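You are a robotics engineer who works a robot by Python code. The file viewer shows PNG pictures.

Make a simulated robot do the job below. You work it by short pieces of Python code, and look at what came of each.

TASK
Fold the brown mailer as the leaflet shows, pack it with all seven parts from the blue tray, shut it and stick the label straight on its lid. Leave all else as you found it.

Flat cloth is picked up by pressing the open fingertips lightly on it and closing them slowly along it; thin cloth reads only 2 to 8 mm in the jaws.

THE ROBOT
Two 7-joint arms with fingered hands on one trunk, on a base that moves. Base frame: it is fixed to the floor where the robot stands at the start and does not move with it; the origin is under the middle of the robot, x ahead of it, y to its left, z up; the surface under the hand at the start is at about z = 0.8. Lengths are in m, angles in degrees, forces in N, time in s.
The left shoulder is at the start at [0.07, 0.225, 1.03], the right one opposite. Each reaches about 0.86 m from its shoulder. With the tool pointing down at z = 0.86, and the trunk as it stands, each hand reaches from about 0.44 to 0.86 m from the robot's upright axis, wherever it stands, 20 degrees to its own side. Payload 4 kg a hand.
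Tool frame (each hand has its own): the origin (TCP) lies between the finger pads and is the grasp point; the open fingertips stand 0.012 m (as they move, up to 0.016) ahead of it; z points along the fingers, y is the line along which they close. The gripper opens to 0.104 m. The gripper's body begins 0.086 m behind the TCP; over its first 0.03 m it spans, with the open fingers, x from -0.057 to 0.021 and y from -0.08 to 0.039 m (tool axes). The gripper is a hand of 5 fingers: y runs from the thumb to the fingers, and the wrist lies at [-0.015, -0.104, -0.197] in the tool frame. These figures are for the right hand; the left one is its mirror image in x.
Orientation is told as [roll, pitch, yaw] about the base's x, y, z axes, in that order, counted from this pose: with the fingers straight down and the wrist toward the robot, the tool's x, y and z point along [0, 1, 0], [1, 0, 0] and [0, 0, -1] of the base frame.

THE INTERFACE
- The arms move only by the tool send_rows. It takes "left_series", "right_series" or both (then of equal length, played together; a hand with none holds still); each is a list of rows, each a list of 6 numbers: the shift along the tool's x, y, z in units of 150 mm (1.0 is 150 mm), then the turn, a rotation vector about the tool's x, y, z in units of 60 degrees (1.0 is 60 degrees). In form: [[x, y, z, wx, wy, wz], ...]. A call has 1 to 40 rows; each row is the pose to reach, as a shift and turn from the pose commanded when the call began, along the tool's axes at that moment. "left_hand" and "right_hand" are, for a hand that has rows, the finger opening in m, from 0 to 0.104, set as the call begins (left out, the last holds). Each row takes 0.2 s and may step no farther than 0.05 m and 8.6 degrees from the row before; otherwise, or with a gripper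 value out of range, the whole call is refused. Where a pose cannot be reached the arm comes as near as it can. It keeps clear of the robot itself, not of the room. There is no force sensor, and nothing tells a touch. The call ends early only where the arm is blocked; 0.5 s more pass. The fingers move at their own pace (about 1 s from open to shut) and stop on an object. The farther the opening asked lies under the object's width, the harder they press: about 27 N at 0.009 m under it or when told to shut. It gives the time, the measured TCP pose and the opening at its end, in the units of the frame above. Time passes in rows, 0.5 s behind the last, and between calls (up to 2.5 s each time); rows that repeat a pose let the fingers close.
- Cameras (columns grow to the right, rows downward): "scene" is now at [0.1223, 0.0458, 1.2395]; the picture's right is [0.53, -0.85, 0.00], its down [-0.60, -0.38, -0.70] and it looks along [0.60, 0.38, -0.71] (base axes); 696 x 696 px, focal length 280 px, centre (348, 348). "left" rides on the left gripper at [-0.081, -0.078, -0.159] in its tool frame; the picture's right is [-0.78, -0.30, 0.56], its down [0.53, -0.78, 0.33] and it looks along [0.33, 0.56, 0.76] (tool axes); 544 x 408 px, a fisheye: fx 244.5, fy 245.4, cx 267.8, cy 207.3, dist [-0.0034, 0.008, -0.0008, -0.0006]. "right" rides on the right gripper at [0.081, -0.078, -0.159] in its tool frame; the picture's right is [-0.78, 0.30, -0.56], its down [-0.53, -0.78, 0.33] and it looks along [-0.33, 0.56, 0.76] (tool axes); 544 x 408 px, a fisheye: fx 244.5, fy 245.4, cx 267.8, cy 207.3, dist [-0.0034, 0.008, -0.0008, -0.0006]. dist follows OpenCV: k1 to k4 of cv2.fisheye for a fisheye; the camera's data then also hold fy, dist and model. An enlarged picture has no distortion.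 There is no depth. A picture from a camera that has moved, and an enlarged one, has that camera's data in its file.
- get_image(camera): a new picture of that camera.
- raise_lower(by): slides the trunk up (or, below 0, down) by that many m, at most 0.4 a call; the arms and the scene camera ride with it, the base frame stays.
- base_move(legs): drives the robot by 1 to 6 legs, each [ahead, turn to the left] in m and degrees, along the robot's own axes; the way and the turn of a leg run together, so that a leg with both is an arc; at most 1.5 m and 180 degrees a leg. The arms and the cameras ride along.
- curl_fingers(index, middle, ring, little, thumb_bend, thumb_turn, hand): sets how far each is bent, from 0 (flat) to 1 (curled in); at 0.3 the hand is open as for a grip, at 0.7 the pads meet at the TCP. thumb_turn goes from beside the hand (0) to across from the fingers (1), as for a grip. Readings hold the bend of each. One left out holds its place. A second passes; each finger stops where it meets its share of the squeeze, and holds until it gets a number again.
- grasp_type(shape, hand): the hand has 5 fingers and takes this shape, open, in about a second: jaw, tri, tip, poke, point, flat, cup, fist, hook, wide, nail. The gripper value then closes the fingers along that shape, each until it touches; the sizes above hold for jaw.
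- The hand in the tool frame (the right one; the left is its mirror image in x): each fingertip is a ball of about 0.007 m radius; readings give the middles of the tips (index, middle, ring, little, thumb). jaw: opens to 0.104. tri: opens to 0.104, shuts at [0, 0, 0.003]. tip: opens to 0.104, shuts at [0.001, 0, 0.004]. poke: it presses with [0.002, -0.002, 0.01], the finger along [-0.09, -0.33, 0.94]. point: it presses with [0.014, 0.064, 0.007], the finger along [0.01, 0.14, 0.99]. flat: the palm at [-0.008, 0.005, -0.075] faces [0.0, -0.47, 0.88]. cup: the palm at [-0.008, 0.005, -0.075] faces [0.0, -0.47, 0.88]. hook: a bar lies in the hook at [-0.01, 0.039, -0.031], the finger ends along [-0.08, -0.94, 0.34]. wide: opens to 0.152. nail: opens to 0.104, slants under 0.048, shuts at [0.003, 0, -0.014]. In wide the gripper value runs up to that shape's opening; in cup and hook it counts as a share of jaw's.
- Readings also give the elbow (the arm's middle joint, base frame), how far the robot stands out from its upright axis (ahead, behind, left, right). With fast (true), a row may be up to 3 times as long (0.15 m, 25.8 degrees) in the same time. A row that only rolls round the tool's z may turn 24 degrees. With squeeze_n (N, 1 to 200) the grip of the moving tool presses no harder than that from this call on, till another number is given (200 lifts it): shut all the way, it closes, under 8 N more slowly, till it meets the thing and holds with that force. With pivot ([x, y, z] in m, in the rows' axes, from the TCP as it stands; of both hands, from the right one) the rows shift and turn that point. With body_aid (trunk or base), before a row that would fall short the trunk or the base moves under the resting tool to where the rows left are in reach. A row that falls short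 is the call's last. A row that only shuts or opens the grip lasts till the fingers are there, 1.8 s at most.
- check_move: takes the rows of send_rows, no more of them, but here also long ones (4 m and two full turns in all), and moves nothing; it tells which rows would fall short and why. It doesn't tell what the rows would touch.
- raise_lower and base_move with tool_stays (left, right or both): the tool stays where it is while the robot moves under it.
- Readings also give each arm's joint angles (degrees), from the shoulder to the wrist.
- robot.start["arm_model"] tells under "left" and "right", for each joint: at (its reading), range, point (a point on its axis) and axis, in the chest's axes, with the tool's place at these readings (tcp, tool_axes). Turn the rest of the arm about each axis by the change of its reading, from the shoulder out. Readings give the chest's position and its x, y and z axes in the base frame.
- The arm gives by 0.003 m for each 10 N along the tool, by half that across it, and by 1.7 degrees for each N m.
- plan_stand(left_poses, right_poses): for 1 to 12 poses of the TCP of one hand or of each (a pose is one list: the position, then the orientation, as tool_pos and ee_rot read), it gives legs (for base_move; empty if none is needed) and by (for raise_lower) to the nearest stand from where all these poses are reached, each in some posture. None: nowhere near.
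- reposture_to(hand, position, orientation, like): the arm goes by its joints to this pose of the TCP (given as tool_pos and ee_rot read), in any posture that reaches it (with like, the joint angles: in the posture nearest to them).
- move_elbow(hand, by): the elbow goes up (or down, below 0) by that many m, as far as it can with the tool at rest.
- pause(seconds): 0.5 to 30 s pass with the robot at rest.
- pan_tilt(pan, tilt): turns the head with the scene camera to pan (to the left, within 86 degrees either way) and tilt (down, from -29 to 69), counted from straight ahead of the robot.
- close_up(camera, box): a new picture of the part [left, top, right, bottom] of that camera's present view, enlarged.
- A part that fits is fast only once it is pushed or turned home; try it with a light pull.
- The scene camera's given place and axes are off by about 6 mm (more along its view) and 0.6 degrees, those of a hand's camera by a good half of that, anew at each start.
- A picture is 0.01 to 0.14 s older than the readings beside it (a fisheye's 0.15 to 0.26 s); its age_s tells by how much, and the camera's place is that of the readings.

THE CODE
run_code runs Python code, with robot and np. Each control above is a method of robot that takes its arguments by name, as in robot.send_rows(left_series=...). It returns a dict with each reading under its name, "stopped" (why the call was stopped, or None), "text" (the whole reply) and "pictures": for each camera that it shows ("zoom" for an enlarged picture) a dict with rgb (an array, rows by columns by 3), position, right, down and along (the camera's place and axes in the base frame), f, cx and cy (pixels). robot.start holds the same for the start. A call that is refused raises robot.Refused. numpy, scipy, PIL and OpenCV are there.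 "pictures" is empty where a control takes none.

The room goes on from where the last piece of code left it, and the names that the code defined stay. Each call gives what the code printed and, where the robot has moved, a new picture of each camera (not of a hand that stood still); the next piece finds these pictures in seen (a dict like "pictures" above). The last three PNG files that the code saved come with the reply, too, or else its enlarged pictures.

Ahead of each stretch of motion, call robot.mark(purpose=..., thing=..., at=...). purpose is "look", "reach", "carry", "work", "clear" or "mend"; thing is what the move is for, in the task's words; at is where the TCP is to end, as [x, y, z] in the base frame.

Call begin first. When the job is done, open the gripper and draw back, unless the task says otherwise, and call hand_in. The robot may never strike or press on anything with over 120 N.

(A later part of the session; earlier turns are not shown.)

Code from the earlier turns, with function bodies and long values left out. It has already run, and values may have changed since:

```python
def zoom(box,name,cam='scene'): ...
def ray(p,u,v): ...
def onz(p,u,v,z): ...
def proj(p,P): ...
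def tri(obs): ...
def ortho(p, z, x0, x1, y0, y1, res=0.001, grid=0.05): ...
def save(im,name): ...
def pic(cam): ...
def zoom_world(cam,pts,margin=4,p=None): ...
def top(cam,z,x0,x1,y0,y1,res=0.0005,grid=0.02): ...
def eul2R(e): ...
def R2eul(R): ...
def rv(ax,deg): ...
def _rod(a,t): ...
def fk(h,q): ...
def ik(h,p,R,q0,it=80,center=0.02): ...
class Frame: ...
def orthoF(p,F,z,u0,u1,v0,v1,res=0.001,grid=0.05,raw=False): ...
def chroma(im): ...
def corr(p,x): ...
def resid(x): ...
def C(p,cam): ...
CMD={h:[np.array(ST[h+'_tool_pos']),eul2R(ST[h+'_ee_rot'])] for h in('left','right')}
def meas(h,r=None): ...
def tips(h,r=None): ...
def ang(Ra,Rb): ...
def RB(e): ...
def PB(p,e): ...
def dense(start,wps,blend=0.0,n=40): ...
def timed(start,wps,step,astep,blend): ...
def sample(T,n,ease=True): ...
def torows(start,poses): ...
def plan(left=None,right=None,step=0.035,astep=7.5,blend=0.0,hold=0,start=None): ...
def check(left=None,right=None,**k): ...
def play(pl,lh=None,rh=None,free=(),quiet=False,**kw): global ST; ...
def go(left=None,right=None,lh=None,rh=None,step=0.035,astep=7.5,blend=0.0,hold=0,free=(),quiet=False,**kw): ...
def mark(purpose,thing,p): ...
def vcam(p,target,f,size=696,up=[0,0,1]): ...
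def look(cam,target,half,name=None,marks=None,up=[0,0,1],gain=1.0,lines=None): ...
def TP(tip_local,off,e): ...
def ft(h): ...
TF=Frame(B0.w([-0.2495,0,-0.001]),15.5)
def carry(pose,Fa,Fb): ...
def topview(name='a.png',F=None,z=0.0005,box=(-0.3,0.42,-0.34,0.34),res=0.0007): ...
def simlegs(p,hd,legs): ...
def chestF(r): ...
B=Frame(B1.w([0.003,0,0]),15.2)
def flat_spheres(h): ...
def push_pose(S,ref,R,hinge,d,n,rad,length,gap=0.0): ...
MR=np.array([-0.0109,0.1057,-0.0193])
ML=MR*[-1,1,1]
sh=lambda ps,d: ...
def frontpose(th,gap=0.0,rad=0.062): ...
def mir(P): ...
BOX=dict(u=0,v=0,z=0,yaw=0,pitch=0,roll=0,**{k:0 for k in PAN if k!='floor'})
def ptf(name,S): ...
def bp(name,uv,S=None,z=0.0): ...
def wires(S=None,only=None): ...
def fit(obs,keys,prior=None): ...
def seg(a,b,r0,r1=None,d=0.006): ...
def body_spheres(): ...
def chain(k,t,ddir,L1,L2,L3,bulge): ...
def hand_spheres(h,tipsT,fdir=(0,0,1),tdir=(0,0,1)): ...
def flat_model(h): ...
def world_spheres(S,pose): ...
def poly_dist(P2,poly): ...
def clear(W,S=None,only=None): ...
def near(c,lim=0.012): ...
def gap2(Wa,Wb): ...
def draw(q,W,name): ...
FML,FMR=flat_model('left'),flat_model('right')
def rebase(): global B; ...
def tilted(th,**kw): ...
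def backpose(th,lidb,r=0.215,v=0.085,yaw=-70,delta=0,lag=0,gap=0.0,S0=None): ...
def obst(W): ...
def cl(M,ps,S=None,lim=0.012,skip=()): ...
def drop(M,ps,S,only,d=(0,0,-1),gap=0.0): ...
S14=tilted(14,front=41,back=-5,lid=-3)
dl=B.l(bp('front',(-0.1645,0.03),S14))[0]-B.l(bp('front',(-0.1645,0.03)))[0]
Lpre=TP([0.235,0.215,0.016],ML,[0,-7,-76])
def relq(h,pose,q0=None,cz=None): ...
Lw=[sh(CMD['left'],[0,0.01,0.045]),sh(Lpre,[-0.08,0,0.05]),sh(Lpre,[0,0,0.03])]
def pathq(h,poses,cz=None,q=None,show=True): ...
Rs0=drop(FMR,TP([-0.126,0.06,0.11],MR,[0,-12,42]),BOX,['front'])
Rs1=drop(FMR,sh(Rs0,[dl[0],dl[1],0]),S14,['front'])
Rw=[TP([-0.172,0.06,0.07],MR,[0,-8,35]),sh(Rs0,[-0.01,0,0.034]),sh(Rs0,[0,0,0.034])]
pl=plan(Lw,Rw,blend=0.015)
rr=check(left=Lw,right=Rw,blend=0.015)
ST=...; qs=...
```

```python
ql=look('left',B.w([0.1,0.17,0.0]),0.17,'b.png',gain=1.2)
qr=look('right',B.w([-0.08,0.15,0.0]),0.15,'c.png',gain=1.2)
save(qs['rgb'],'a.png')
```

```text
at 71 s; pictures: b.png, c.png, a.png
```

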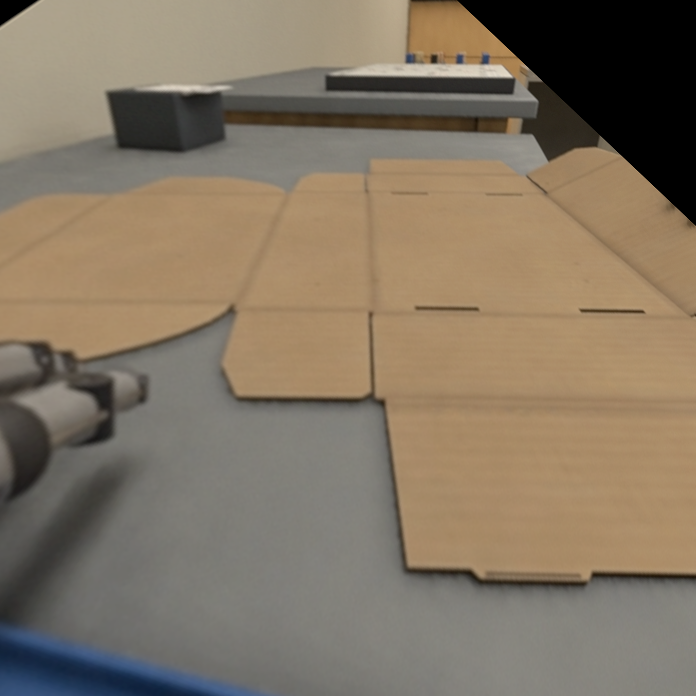

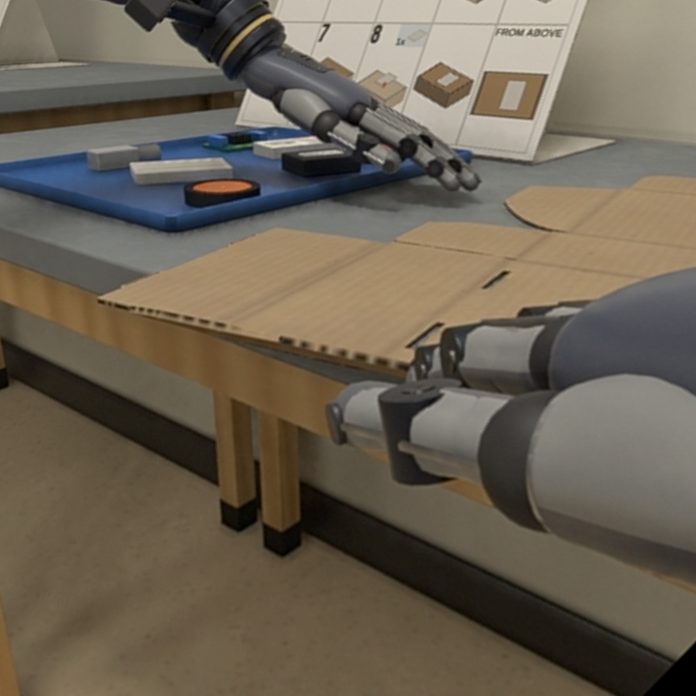

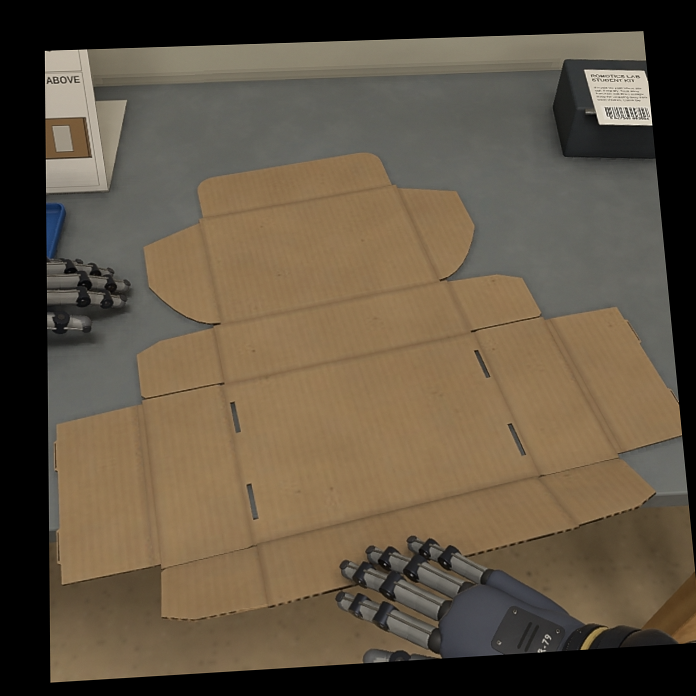

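```python
BOX['front']=48
print('corner beyond edge',TF.l(B.w([-0.080,0.118,0])))
Rc=TP([-0.083,0.117,0.0095],MR,[0,20,12])
print(cl(FMR,Rc,lim=0.01),B.l(Rc[0]+np.array([[0.0123,0.096,-0.0252],[-0.0334,0.0991,-0.0239]])@Rc[1].T))
Rw=[TP([-0.12,0.09,0.055],MR,[0,0,30]),sh(Rc,[-0.005,0,0.022]),Rc]
pl=plan(right=Rw,blend=0.01,step=0.025);o=pathq('right',pl['right'])
print([cl(FMR,p,lim=0.0) for p in pl['right']])
rr=check(right=Rw+[sh(Rc,[0,0,-0.01])],blend=0.01,step=0.025)
if 'every row is in reach' in rr['text']:
    mark('mend','brown mailer: rock it on the table edge',Rc[0])
    r=play(pl)
    r=go(right=[sh(Rc,[0.0,0,-0.010])],step=0.003);ft('right')
    qs=look('scene',B.w([0.1,0,0]),0.36,'a.png',gain=1.2,lines=wires())
    ql=look('left',B.w([0.2,0.17,0.02]),0.17,'b.png',gain=1.2,lines=wires(S14))
```

```text
corner beyond edge [-0.0196  0.0568  0.001 ]
{'floor': -1, 'front': -2, 'feL': -5, 'outL': 9} [[-0.0948  0.1382  0.0184]
 [-0.0828  0.094   0.0161]]
[  49   57 -112  136  -14  -45   68] er 0.000 mg 8 elbow [-0.37 -0.38  0.29]
[  47   51 -106  139   -3  -57   64] er 0.000 mg 5 elbow [-0.35 -0.36  0.27]
[  45   45 -100  140    5  -70   63] er 0.000 mg 3 elbow [-0.33 -0.34  0.24]
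[ 44  38 -94 139  12 -80  63] er 0.000 mg 5 elbow [-0.31 -0.31  0.23]
[ 45  32 -91 136  19 -87  66] er 0.000 mg 8 elbow [-0.29 -0.28  0.21]
[ 46  26 -89 132  26 -93  69] er 0.000 mg 11 elbow [-0.26 -0.26  0.21]
[ 50  21 -88 128  33 -97  74] er 0.000 mg 16 elbow [-0.24 -0.23  0.22]
[ 52  19 -90 124  36 -95  77] er 0.000 mg 19 elbow [-0.23 -0.22  0.22]
[ 53  19 -93 122  36 -93  78] er 0.000 mg 21 elbow [-0.23 -0.23  0.23]
[{'front': -7}, {'front': -9}, {'front': -7}, {'front': -3}, {'front': -2}, {}, {}, {}, {'floor': -1, 'front': -2, 'feL': -5}]
10 rows; every row is in reach
right fingertips at the last pose, as now bent (base frame): [[0.214, 0.312, 0.807], [0.236, 0.3, 0.8], [0.243, 0.277, 0.806], [0.244, 0.251, 0.826], [0.174, 0.316, 0.842]]
right at [-0.1889  0.1063  0.0271] err mm [-0.   0.7 -0.4] deg 0.2 gap 0.0 q [  61   18 -100  123   39  -88   84] chest 1.218
right at [-0.188   0.1054  0.021 ] err mm [ 0.8 -0.3  3.5] deg 1.7 gap 0.0 q [  60   19 -101  123   36  -88   85] chest 1.219
right tips [0.0122, 0.0972, -0.0251] [-0.0103, 0.108, -0.0225] [0.0402, 0.0567, -0.0468] | local [[-0.0925, 0.1378, 0.0143], [-0.1292, 0.1587, 0.0477]]
at 74 s; pictures: scene, right, a.png, b.png
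```

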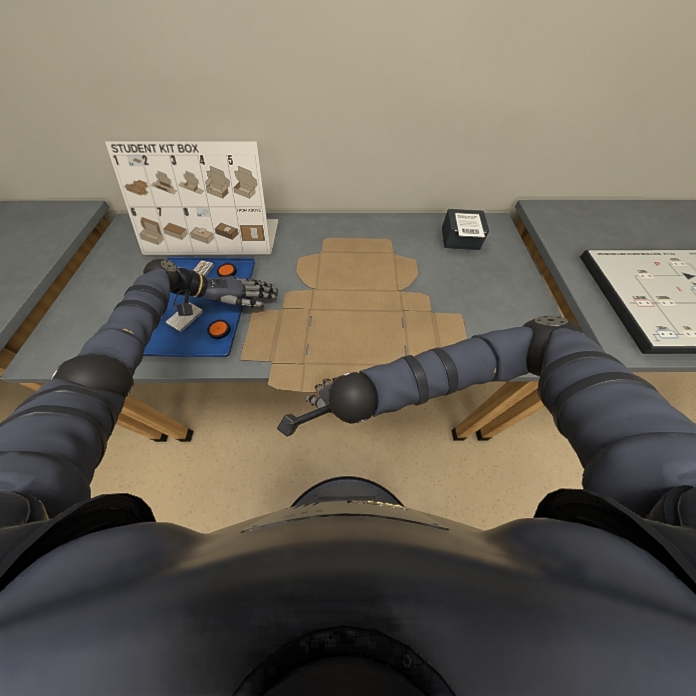

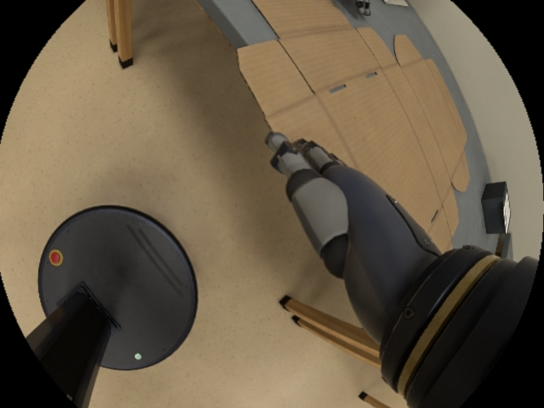

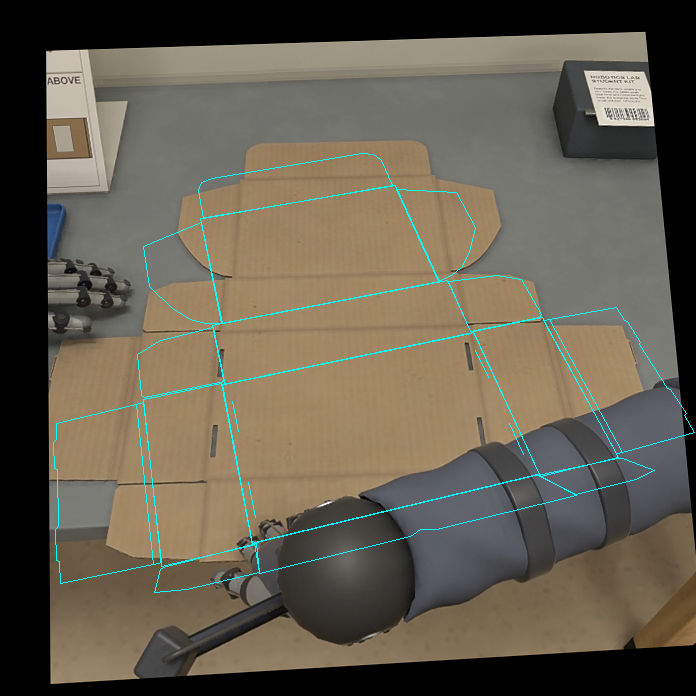

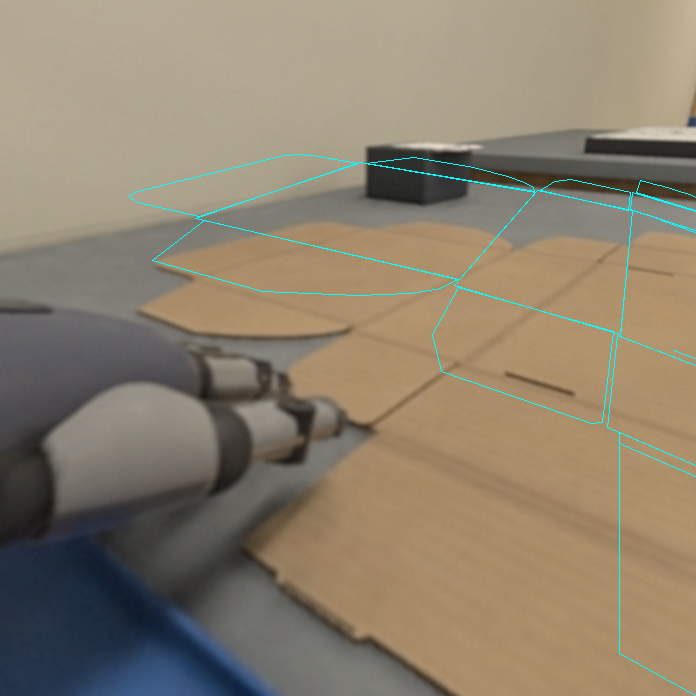

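```python
qr=look('right',B.w([0.0,0.15,0.0]),0.2,'c.png',gain=1.2)
zs=topview('a.png',F=TF,z=0.001,box=(-0.14,0.56,-0.4,0.36),res=0.0007)
```

```text
at 74 s; pictures: c.png, a.png
```

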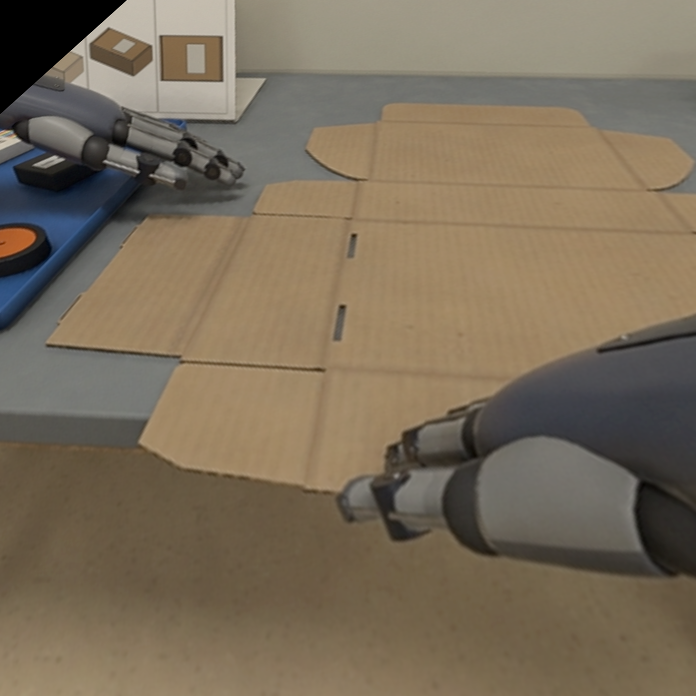

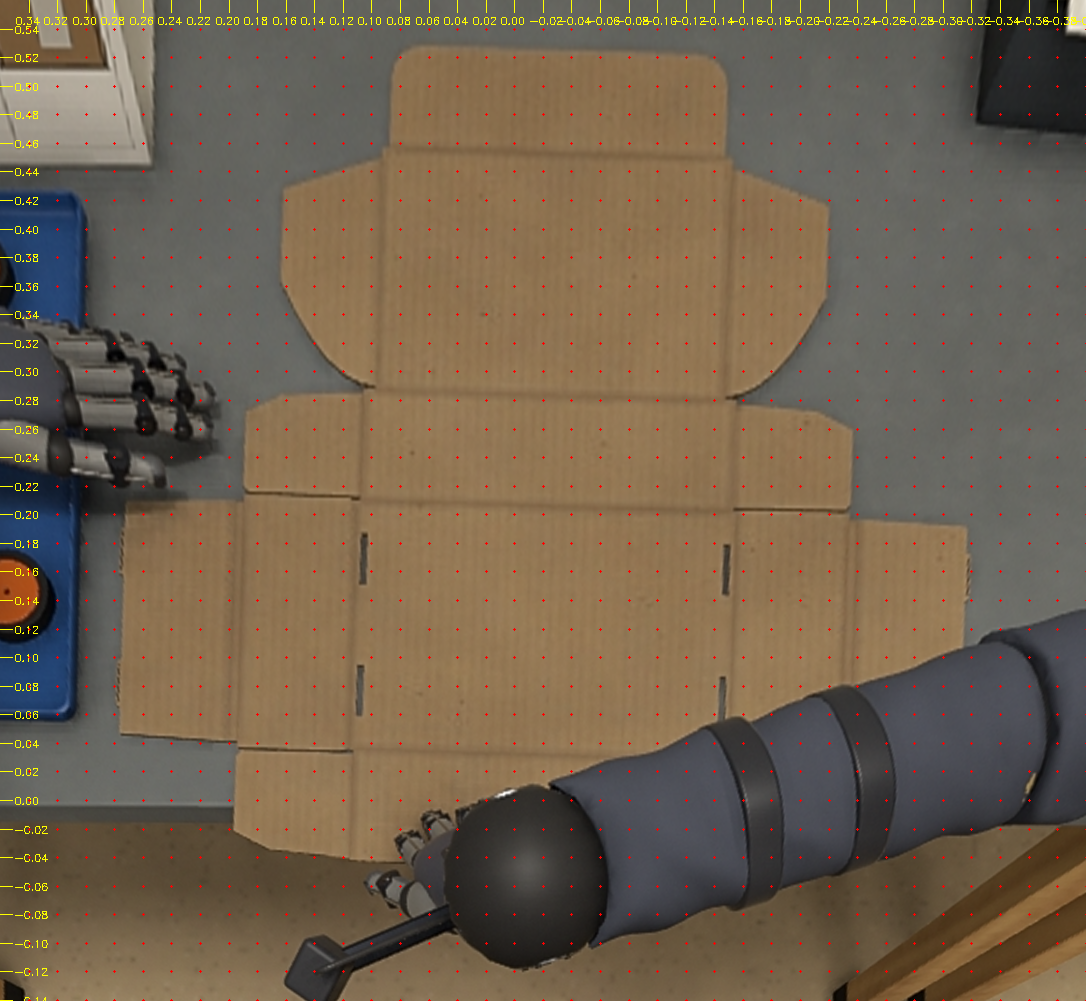

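```python
B=Frame(TF.w([0.119,-0.0205,0.001]),15.5-1.8);BOX.update(u=0,v=0,yaw=0,front=0)
print(B.l(tips('right')),TF.l(tips('right')))
shT=lambda ps,d:(ps[0]+TF.R@np.array(d,float),ps[1])
rr=check(right=[shT(CMD['right'],[-0.085,0,0]),shT(CMD['right'],[-0.085,0,-0.02])],step=0.012)
if 'every row is in reach' in rr['text']:
    Rw=[shT(CMD['right'],[-0.04,0,0])]
    mark('mend','brown mailer: slide to the table edge',Rw[-1][0])
    r=go(right=Rw,step=0.012);ft('right')
    zs=topview('a.png',F=TF,z=0.001,box=(-0.14,0.56,-0.4,0.36),res=0.0008)
    ql=look('left',B.w([0.1,0.17,0.02]),0.2,'b.png',gain=1.2)
```

```text
[[-0.1575  0.0895  0.0143]
 [-0.1396  0.0729  0.0084]
 [-0.1389  0.0489  0.0138]
 [-0.1449  0.0211  0.0309]
 [-0.1978  0.1019  0.0477]] [[-0.0356  0.0739  0.0153]
 [-0.0182  0.0568  0.0094]
 [-0.0183  0.0327  0.0148]
 [-0.0252  0.0051  0.0319]
 [-0.0755  0.0876  0.0487]]
11 rows; every row is in reach
right fingertips at the last pose, as now bent (base frame): [[0.133, 0.29, 0.787], [0.155, 0.278, 0.781], [0.161, 0.255, 0.786], [0.162, 0.228, 0.806], [0.092, 0.294, 0.822]]
right at [-0.2842  0.0355  0.0192] err mm [ 0.4 -0.4  1.7] deg 0.4 gap 0.0 q [  57   17 -102  127   34  -92   89] chest 1.218
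right tips [0.0122, 0.0972, -0.0251] [-0.0094, 0.101, -0.0142] [0.0402, 0.0567, -0.0468] | local [[-0.1983, 0.0881, 0.0102], [-0.238, 0.1008, 0.0443]]
at 76 s; pictures: scene, right, a.png, b.png
```

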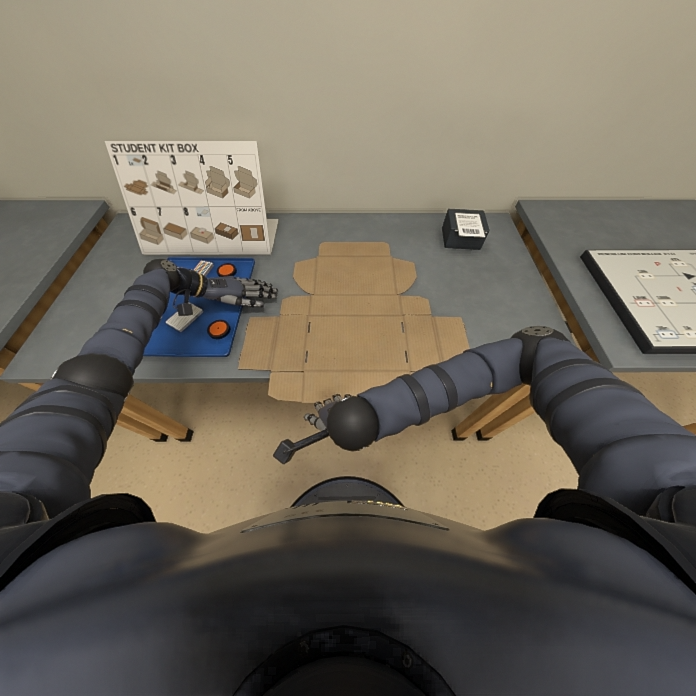

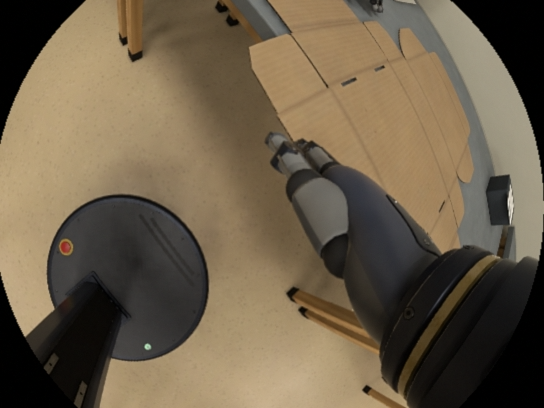

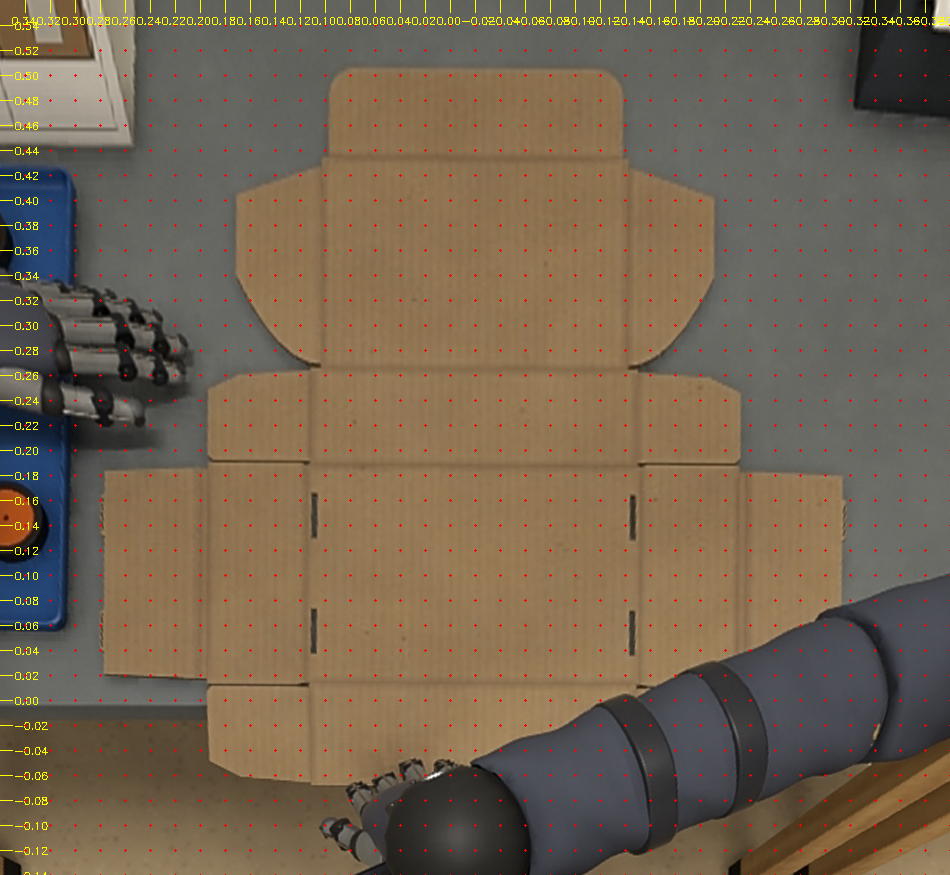

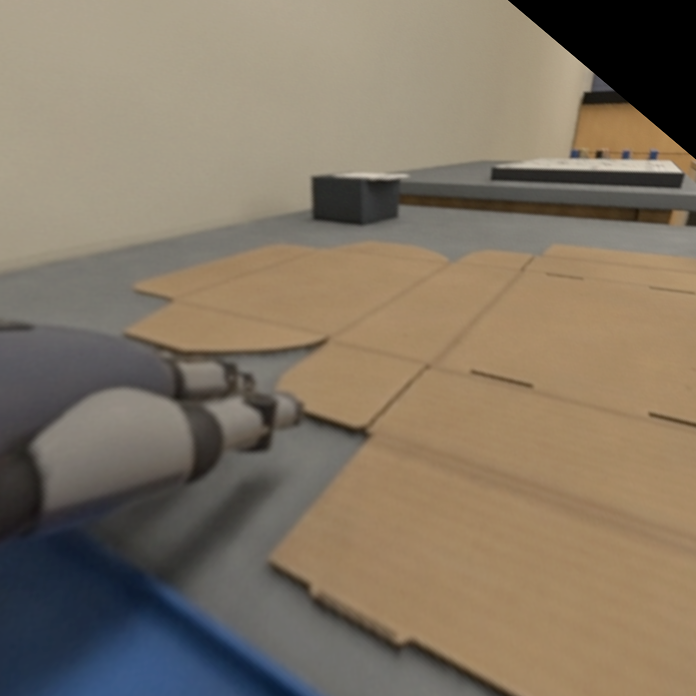

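```python
B=Frame(TF.w([0.1,-0.018,0.001]),15.5);BOX.update(front=30)
Rp=TP([-0.080,-0.04,0.0035],MR,[0,3,38]);Lp=TP([0.045,0.085,0.0035],ML,[0,0,-75])
Rw=[sh(CMD['right'],[-0.008,0,0.03]),TP([-0.17,0.05,0.065],MR,[0,8,30]),sh(Rp,[-0.02,0,0.06]),sh(Rp,[0,0,0.03]),Rp]
Lw=[sh(CMD['left'],[0,0,0.02]),sh(Lp,[0,0,0.03]),Lp]
pl=plan(Lw,Rw,blend=0.012,step=0.028)
print([cl(FMR,p,lim=0.006) for p in pl['right']]);print([cl(FML,p,lim=0.006) for p in pl['left']])
print(min(gap2(world_spheres(FML,a),world_spheres(FMR,b)) for a,b in zip(pl['left'],pl['right'])))
rr=check(Lw+[shT(Lp,[-0.05,0,0])],Rw+[shT(Rp,[-0.05,0,0])],blend=0.012)
```

```text
[{'front': 6}, {'front': 0}, {}, {}, {}, {}, {}, {}, {}, {}, {'front': 0}, {'floor': -6, 'front': -9, 'table': -5}]
[{}, {}, {}, {}, {}, {}, {}, {}, {}, {}, {'floor': 4, 'table': 5}, {'floor': -6, 'table': -5}]
0.1427801924125545
12 rows; every row is in reach
left fingertips at the last pose, as now bent (base frame): [[0.317, 0.339, 0.808], [0.342, 0.342, 0.804], [0.357, 0.361, 0.808], [0.363, 0.392, 0.817], [0.273, 0.359, 0.831]]
right fingertips at the last pose, as now bent (base frame): [[0.234, 0.195, 0.809], [0.253, 0.184, 0.798], [0.27, 0.168, 0.808], [0.276, 0.138, 0.822], [0.188, 0.18, 0.833]]
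at 76 s; pictures: scene
```

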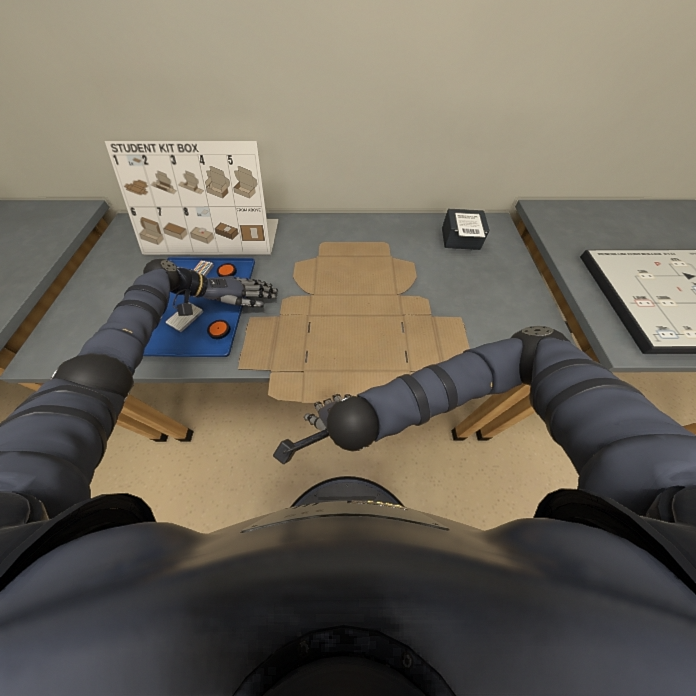

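```python
Rw=[sh(CMD['right'],[-0.012,0,0.03]),TP([-0.175,0.06,0.08],MR,[0,3,25]),sh(Rp,[0,0,0.08])]
Lw=[sh(CMD['left'],[0,0,0.02]),sh(Lp,[0,0,0.03])]
rr=check(Lw,Rw,blend=0.012)
if 'every row is in reach' in rr['text']:
    mark('mend','brown mailer: floor',Rp[0])
    r=go(Lw,Rw,blend=0.012,step=0.028,free=('left','right'));ft('right')
    qs=look('scene',B.w([0.06,0,0]),0.36,'a.png',gain=1.2,lines=wires())
    ql=look('left',B.w([-0.08,0.08,0.02]),0.16,'b.png',gain=1.2,lines=wires())
```

```text
10 rows; right hand would fall short: row 4 (row 4: the arm would meet the robot's body; short by 0.006 m and 4.0 degrees; another posture of the arm reaches the last pose; with body_aid the robot looks for a place from which the rows are in reach)
left fingertips at the last pose, as now bent (base frame): [[0.365, 0.353, 0.838], [0.39, 0.356, 0.834], [0.405, 0.375, 0.838], [0.411, 0.405, 0.847], [0.322, 0.372, 0.861]]
right fingertips at the last pose, as now bent (base frame): [[0.282, 0.208, 0.889], [0.302, 0.198, 0.878], [0.318, 0.181, 0.888], [0.324, 0.152, 0.902], [0.237, 0.194, 0.913]]
at 76 s; pictures: scene
```

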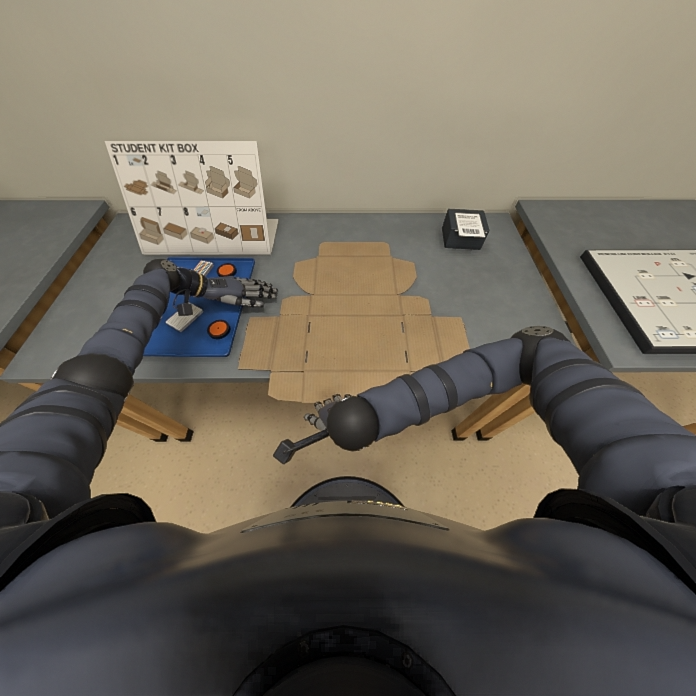

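```python
print(B.l(tips('right'))[1])
Rw=[TP([-0.165,0.07,0.035],MR,[0,10,30]),TP([-0.158,0.06,0.08],MR,[0,-3,38]),TP([-0.080,-0.04,0.083],MR,[0,0,38])]
rr=check(Lw,Rw,blend=0.012)
if 'every row is in reach' in rr['text']:
    mark('mend','brown mailer: floor',Rp[0])
    r=go(Lw,Rw,blend=0.012,step=0.028,free=('left','right'));ft('right')
    qs=look('scene',B.w([0.06,0,0]),0.36,'a.png',gain=1.2,lines=wires())
    ql=look('left',B.w([-0.08,0.08,0.02]),0.16,'b.png',gain=1.2,lines=wires())
```

```text
[-0.1681  0.0718 -0.0013]
10 rows; every row is in reach
left fingertips at the last pose, as now bent (base frame): [[0.365, 0.353, 0.838], [0.39, 0.356, 0.834], [0.405, 0.375, 0.838], [0.411, 0.405, 0.847], [0.322, 0.372, 0.861]]
right fingertips at the last pose, as now bent (base frame): [[0.282, 0.208, 0.888], [0.302, 0.198, 0.877], [0.318, 0.181, 0.887], [0.323, 0.151, 0.9], [0.236, 0.192, 0.91]]
left at [0.0046 0.1848 0.0147] err mm [-2.5  0.5  0.5] deg 0.4 gap 0.0961 q [ 35  37 -42  87  76 -67 -49] chest 1.218
right at [-0.1707 -0.0988  0.0632] err mm [-0.6 -2.3 -0.5] deg 0.3 gap 0.0 q [  79   56 -118  139   19  -52   70] chest 1.218
right tips [0.0122, 0.0972, -0.0251] [-0.0106, 0.1064, -0.0187] [0.0402, 0.0567, -0.0468] | local [[-0.1013, -0.0297, 0.0887], [-0.1505, -0.0325, 0.1103]]
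at 79 s; pictures: scene, right, left, a.png, b.png
```

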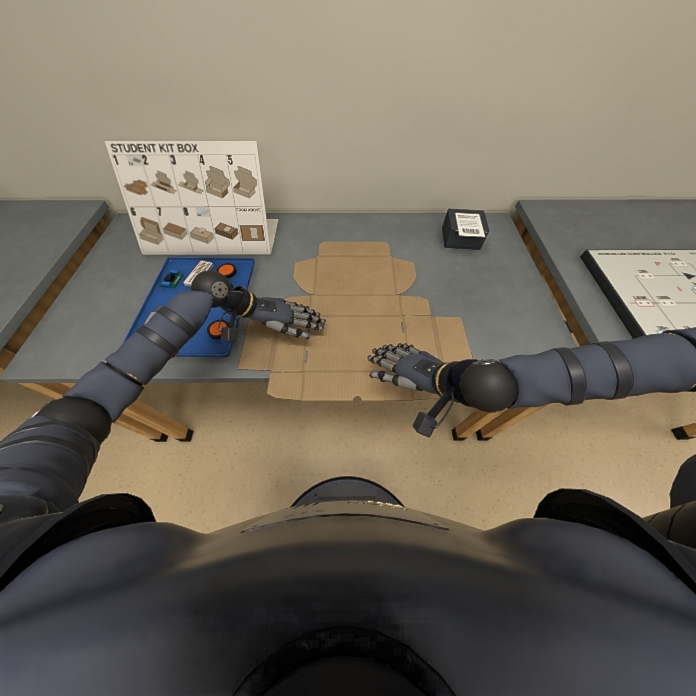

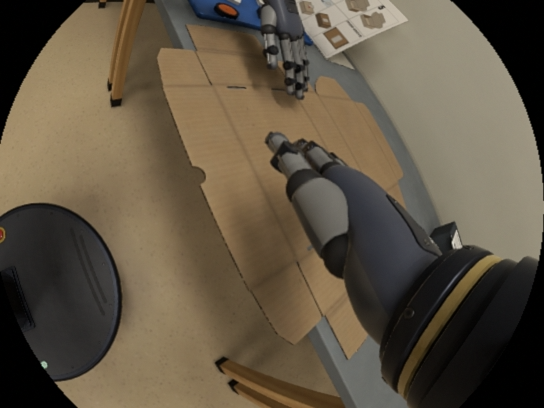

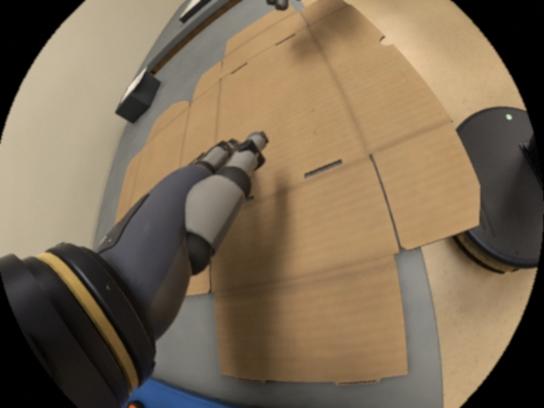

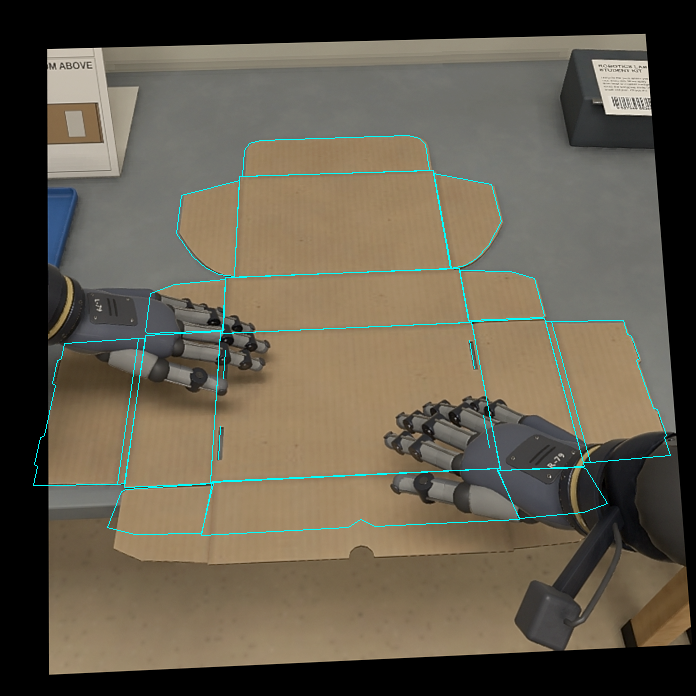

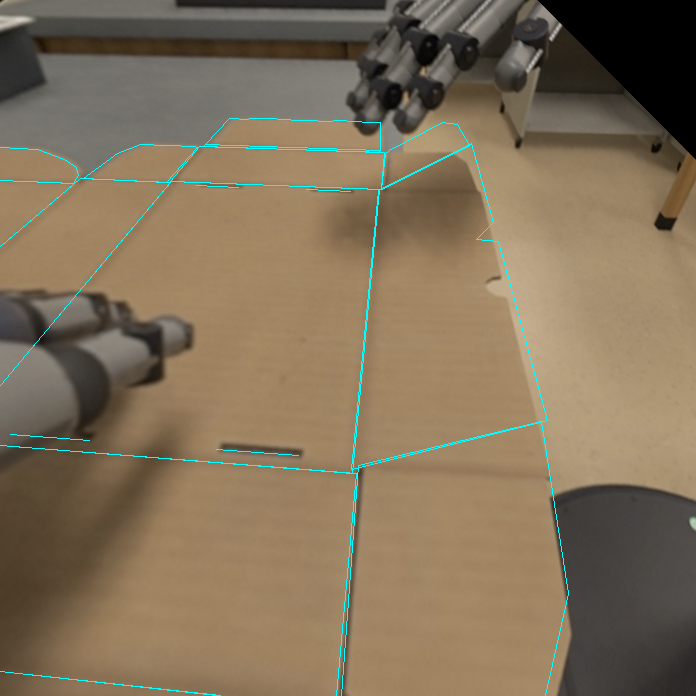

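```python
BOX.update(front=0)
Rp=TP([-0.079,-0.03,0.003],MR,[0,3,35]);Lp=TP([0.045,0.085,0.003],ML,[0,0,-75])
mark('reach','brown mailer: floor',Rp[0])
r=go([Lp],[Rp],step=0.02);ft('left');ft('right')
Lw=[shT(Lp,[-0.053,0,0])];Rw=[shT(Rp,[-0.053,0,0])]
mark('work','brown mailer: slide to the table edge',Rw[0][0])
r=go(Lw,Rw,step=0.015);ft('left');ft('right')
zs=topview('a.png',F=TF,z=0.001,box=(-0.14,0.5,-0.4,0.36),res=0.0008)
print(TF.l(tips('right')))
```

```text
left at [ 0.0055  0.1851 -0.0148] err mm [-1.6  0.8  1.5] deg 0.7 gap 0.0961 q [ 34  35 -43  84  75 -64 -52] chest 1.216
right at [-0.175  -0.0812 -0.0082] err mm [-2.5  1.   2.5] deg 0.7 gap 0.0 q [  68   48 -118  129   11  -55   77] chest 1.216
left tips [-0.0126, 0.0954, -0.0253] [0.0105, 0.1079, -0.0225] [-0.0396, 0.0573, -0.0471] | local [[0.0182, 0.09, 0.0114], [-0.0181, 0.1198, 0.0326]]
right tips [0.0122, 0.0972, -0.0251] [-0.0113, 0.1076, -0.0218] [0.0402, 0.0567, -0.0468] | local [[-0.1018, -0.0147, 0.0127], [-0.1503, -0.0144, 0.036]]
left at [-0.0462  0.1841 -0.0137] err mm [-0.3 -0.2  2.6] deg 1.2 gap 0.0961 q [ 26  41 -42  96  73 -61 -46] chest 1.220
right at [-0.2229 -0.0811 -0.0086] err mm [2.6 1.1 2.1] deg 0.8 gap 0.0 q [  62   49 -120  135    2  -62   80] chest 1.220
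left tips [-0.0126, 0.0954, -0.0253] [0.0094, 0.1064, -0.0203] [-0.0396, 0.0573, -0.0471] | local [[-0.0334, 0.0892, 0.0132], [-0.0698, 0.119, 0.034]]
right tips [0.0122, 0.0972, -0.0251] [-0.01, 0.107, -0.021] [0.0402, 0.0567, -0.0468] | local [[-0.1495, -0.0149, 0.0125], [-0.1981, -0.0145, 0.0357]]
[[-0.0495 -0.0329  0.0135]
 [-0.0289 -0.0456  0.0091]
 [-0.0237 -0.0694  0.0133]
 [-0.0279 -0.1     0.0253]
 [-0.0981 -0.0325  0.0367]]
at 82 s; pictures: scene, right, left, a.png
```

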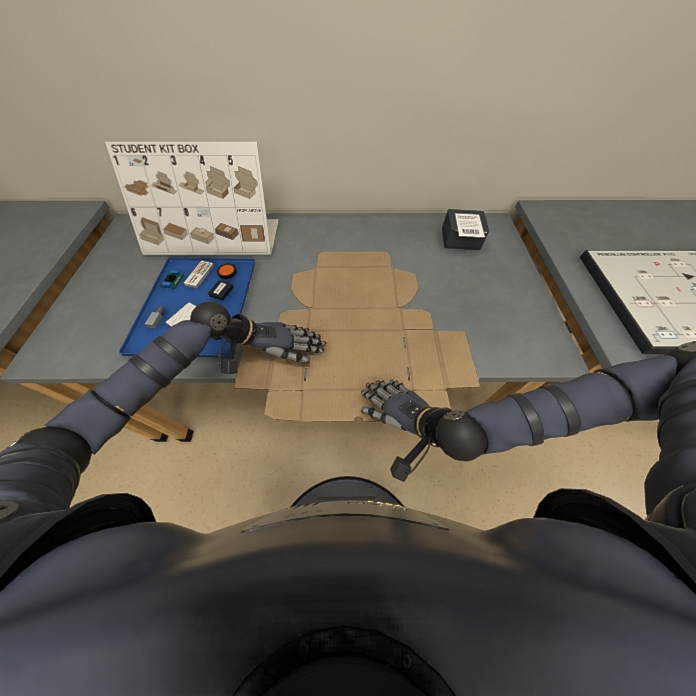

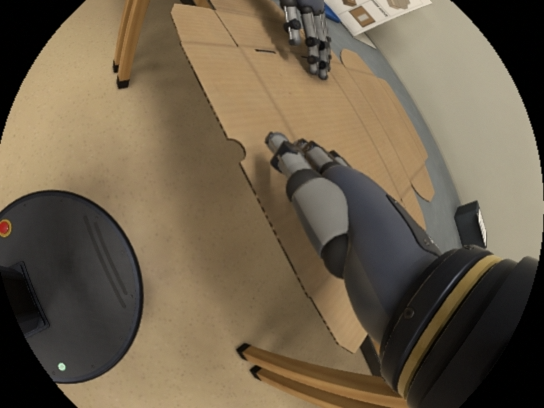

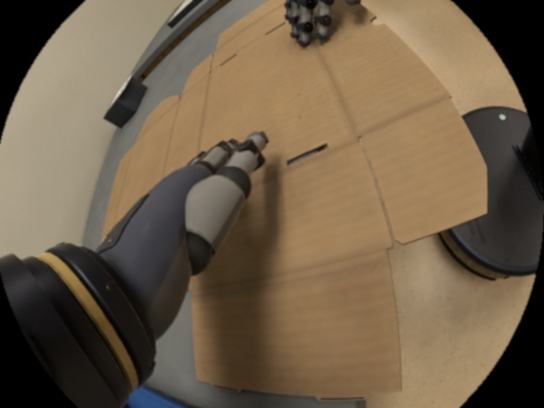

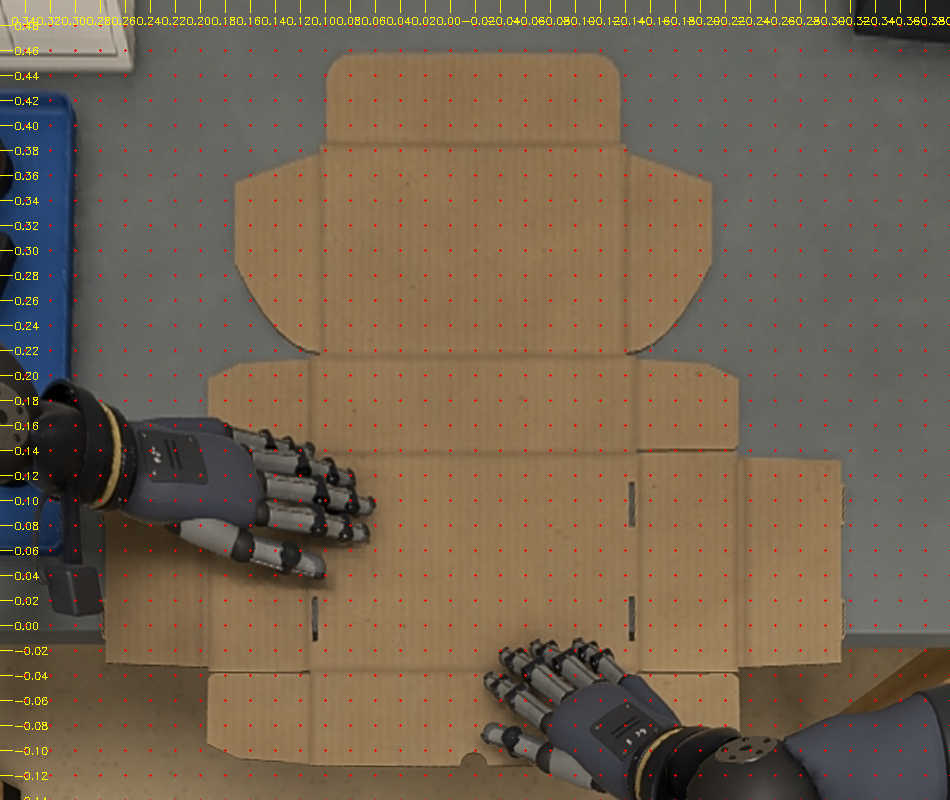

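```python
B=Frame(TF.w([0.0515,-0.018,0.001]),15.5)
Lpre=TP([0.232,0.218,0.016],ML,[0,-7,-74])
Lw=[sh(CMD['left'],[0,0.005,0.04]),sh(Lpre,[-0.05,0,0.025]),Lpre]
print(cl(FML,Lpre,lim=0.03))
rr=check(Lw,None,blend=0.015)
if 'every row is in reach' in rr['text']:
    mark('reach','brown mailer: lid',Lpre[0])
    r=go(Lw,None,blend=0.015,free=('left',))
    mark('work','brown mailer: rock it on the table edge',CMD['right'][0])
    r=go(None,[sh(CMD['right'],[-0.002,0,-0.007])],step=0.003);ft('right');print(TF.l(tips('right')))
    S14=tilted(14)
    qs=look('scene',B.w([0.1,0,0]),0.36,'a.png',gain=1.2,lines=wires())
    ql=look('left',B.w([0.2,0.17,0.02]),0.2,'b.png',gain=1.2,lines=wires(S14))
```

```text
{'duL': 20, 'table': 8, 'tray': 13}
10 rows; left hand would fall short: row 10 (row 10: the arm is stretched; short by 0.014 m and 0.0 degrees; the last pose is in reach with the trunk moved by -0.05 m; with body_aid the robot looks for a place from which the rows are in reach)
left fingertips at the last pose, as now bent (base frame): [[0.464, 0.518, 0.819], [0.489, 0.52, 0.816], [0.503, 0.541, 0.819], [0.508, 0.573, 0.825], [0.419, 0.539, 0.837]]
at 82 s; pictures: scene
```

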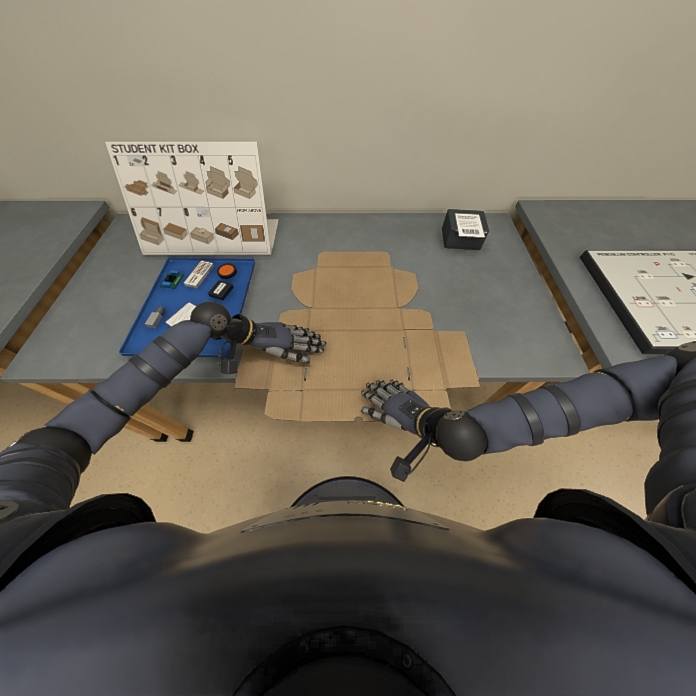

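```python
S14=tilted(14,back=-6,lid=-4)
for r_ in(0.22,0.235):
  for yaw in(-55,-62,-68):
    for tl in(-7,-12):
        pre=TP([r_-0.02,0.215,0.014],ML,[0,tl,yaw]);ins=TP([r_,0.135,0.011],ML,[0,tl,yaw])
        a=relq('left',pre);b=relq('left',ins)
        print(r_,yaw,tl,'q4 %d %d err %.3f'%(a[0][3],b[0][3],b[1]),cl(FML,pre,S14,0.01,('table',)),cl(FML,ins,S14,0.012,('table',)))
```

```text
0.22 -55 -7 q4 65 64 err 0.000 {'beL': 5} {'back': 9, 'beL': -8, 'duL': 6}
0.22 -55 -12 q4 63 62 err 0.000 {'beL': 8, 'tray': 5} {'beL': -14, 'duL': 11}
0.22 -62 -7 q4 55 55 err 0.000 {} {'beL': -8, 'duL': 7}
0.22 -62 -12 q4 52 52 err 0.000 {'tray': 4} {'beL': -15, 'duL': 11}
0.22 -68 -7 q4 45 45 err 0.000 {} {'beL': -8, 'duL': 7}
0.22 -68 -12 q4 40 41 err 0.000 {'tray': 3} {'beL': -13, 'duL': 12}
0.235 -55 -7 q4 60 59 err 0.000 {'beL': 6} {'back': 11, 'beL': -9, 'duL': 3}
0.235 -55 -12 q4 58 57 err 0.000 {'beL': 10, 'tray': 5} {'beL': -14, 'duL': 9}
0.235 -62 -7 q4 50 49 err 0.000 {} {'beL': -7, 'duL': 4}
0.235 -62 -12 q4 46 46 err 0.000 {'tray': 4} {'beL': -10, 'duL': 9}
0.235 -68 -7 q4 37 37 err 0.000 {} {'beL': 1, 'duL': 5}
0.235 -68 -12 q4 31 31 err 0.000 {'tray': 3} {'beL': 0, 'duL': 10}
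at 82 s; pictures: none, as the robot has not moved
```

```python
Lpre=TP([0.222,0.214,0.015],ML,[0,-8,-68]);Lin=TP([0.238,0.135,0.011],ML,[0,-10,-68])
Lw=[sh(CMD['left'],[0,0.005,0.04]),sh(Lpre,[-0.05,0,0.025]),Lpre]
print(cl(FML,Lpre,lim=0.03),cl(FML,Lin,S14,lim=0.03))
rr=check(Lw+[Lin],None,blend=0.015)
if 'every row is in reach' in rr['text']:
    mark('reach','brown mailer: lid',Lpre[0])
    r=go(Lw,None,blend=0.015,free=('left',))
    mark('work','brown mailer: rock it on the table edge',CMD['right'][0])
    r=go(None,[sh(CMD['right'],[-0.002,0,-0.007])],step=0.003);ft('right');print(TF.l(tips('right')))
    qs=look('scene',B.w([0.1,0,0]),0.36,'a.png',gain=1.2,lines=wires())
    ql=look('left',B.w([0.2,0.17,0.02]),0.2,'b.png',gain=1.2,lines=wires(S14))
```

```text
{'duL': 20, 'table': 7, 'tray': 11} {'back': 27, 'lid': 27, 'beL': 3, 'duL': 8, 'table': 4}
12 rows; every row is in reach
left fingertips at the last pose, as now bent (base frame): [[0.492, 0.437, 0.813], [0.517, 0.441, 0.811], [0.529, 0.464, 0.813], [0.53, 0.496, 0.818], [0.444, 0.454, 0.829]]
left at [ 0.1716  0.3045 -0.0185] err mm [-2.1  0.1  0.3] deg 0.4 gap 0.0961 q [ 51  26 -34  34  89 -70 -87] chest 1.220
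right at [-0.1767 -0.0792 -0.0141] err mm [2.3 3.  3.6] deg 1.2 gap 0.0 q [  60   49 -120  135    0  -62   81] chest 1.220
right tips [0.0122, 0.0972, -0.0251] [-0.0108, 0.107, -0.0195] [0.0402, 0.0567, -0.0468] | local [[-0.1033, -0.0132, 0.0077], [-0.152, -0.0127, 0.0305]]
[[-0.0518 -0.0312  0.0087]
 [-0.0308 -0.0446  0.0029]
 [-0.0261 -0.0677  0.0086]
 [-0.0304 -0.0984  0.0204]
 [-0.1005 -0.0307  0.0315]]
at 86 s; pictures: scene, right, left, a.png, b.png
```

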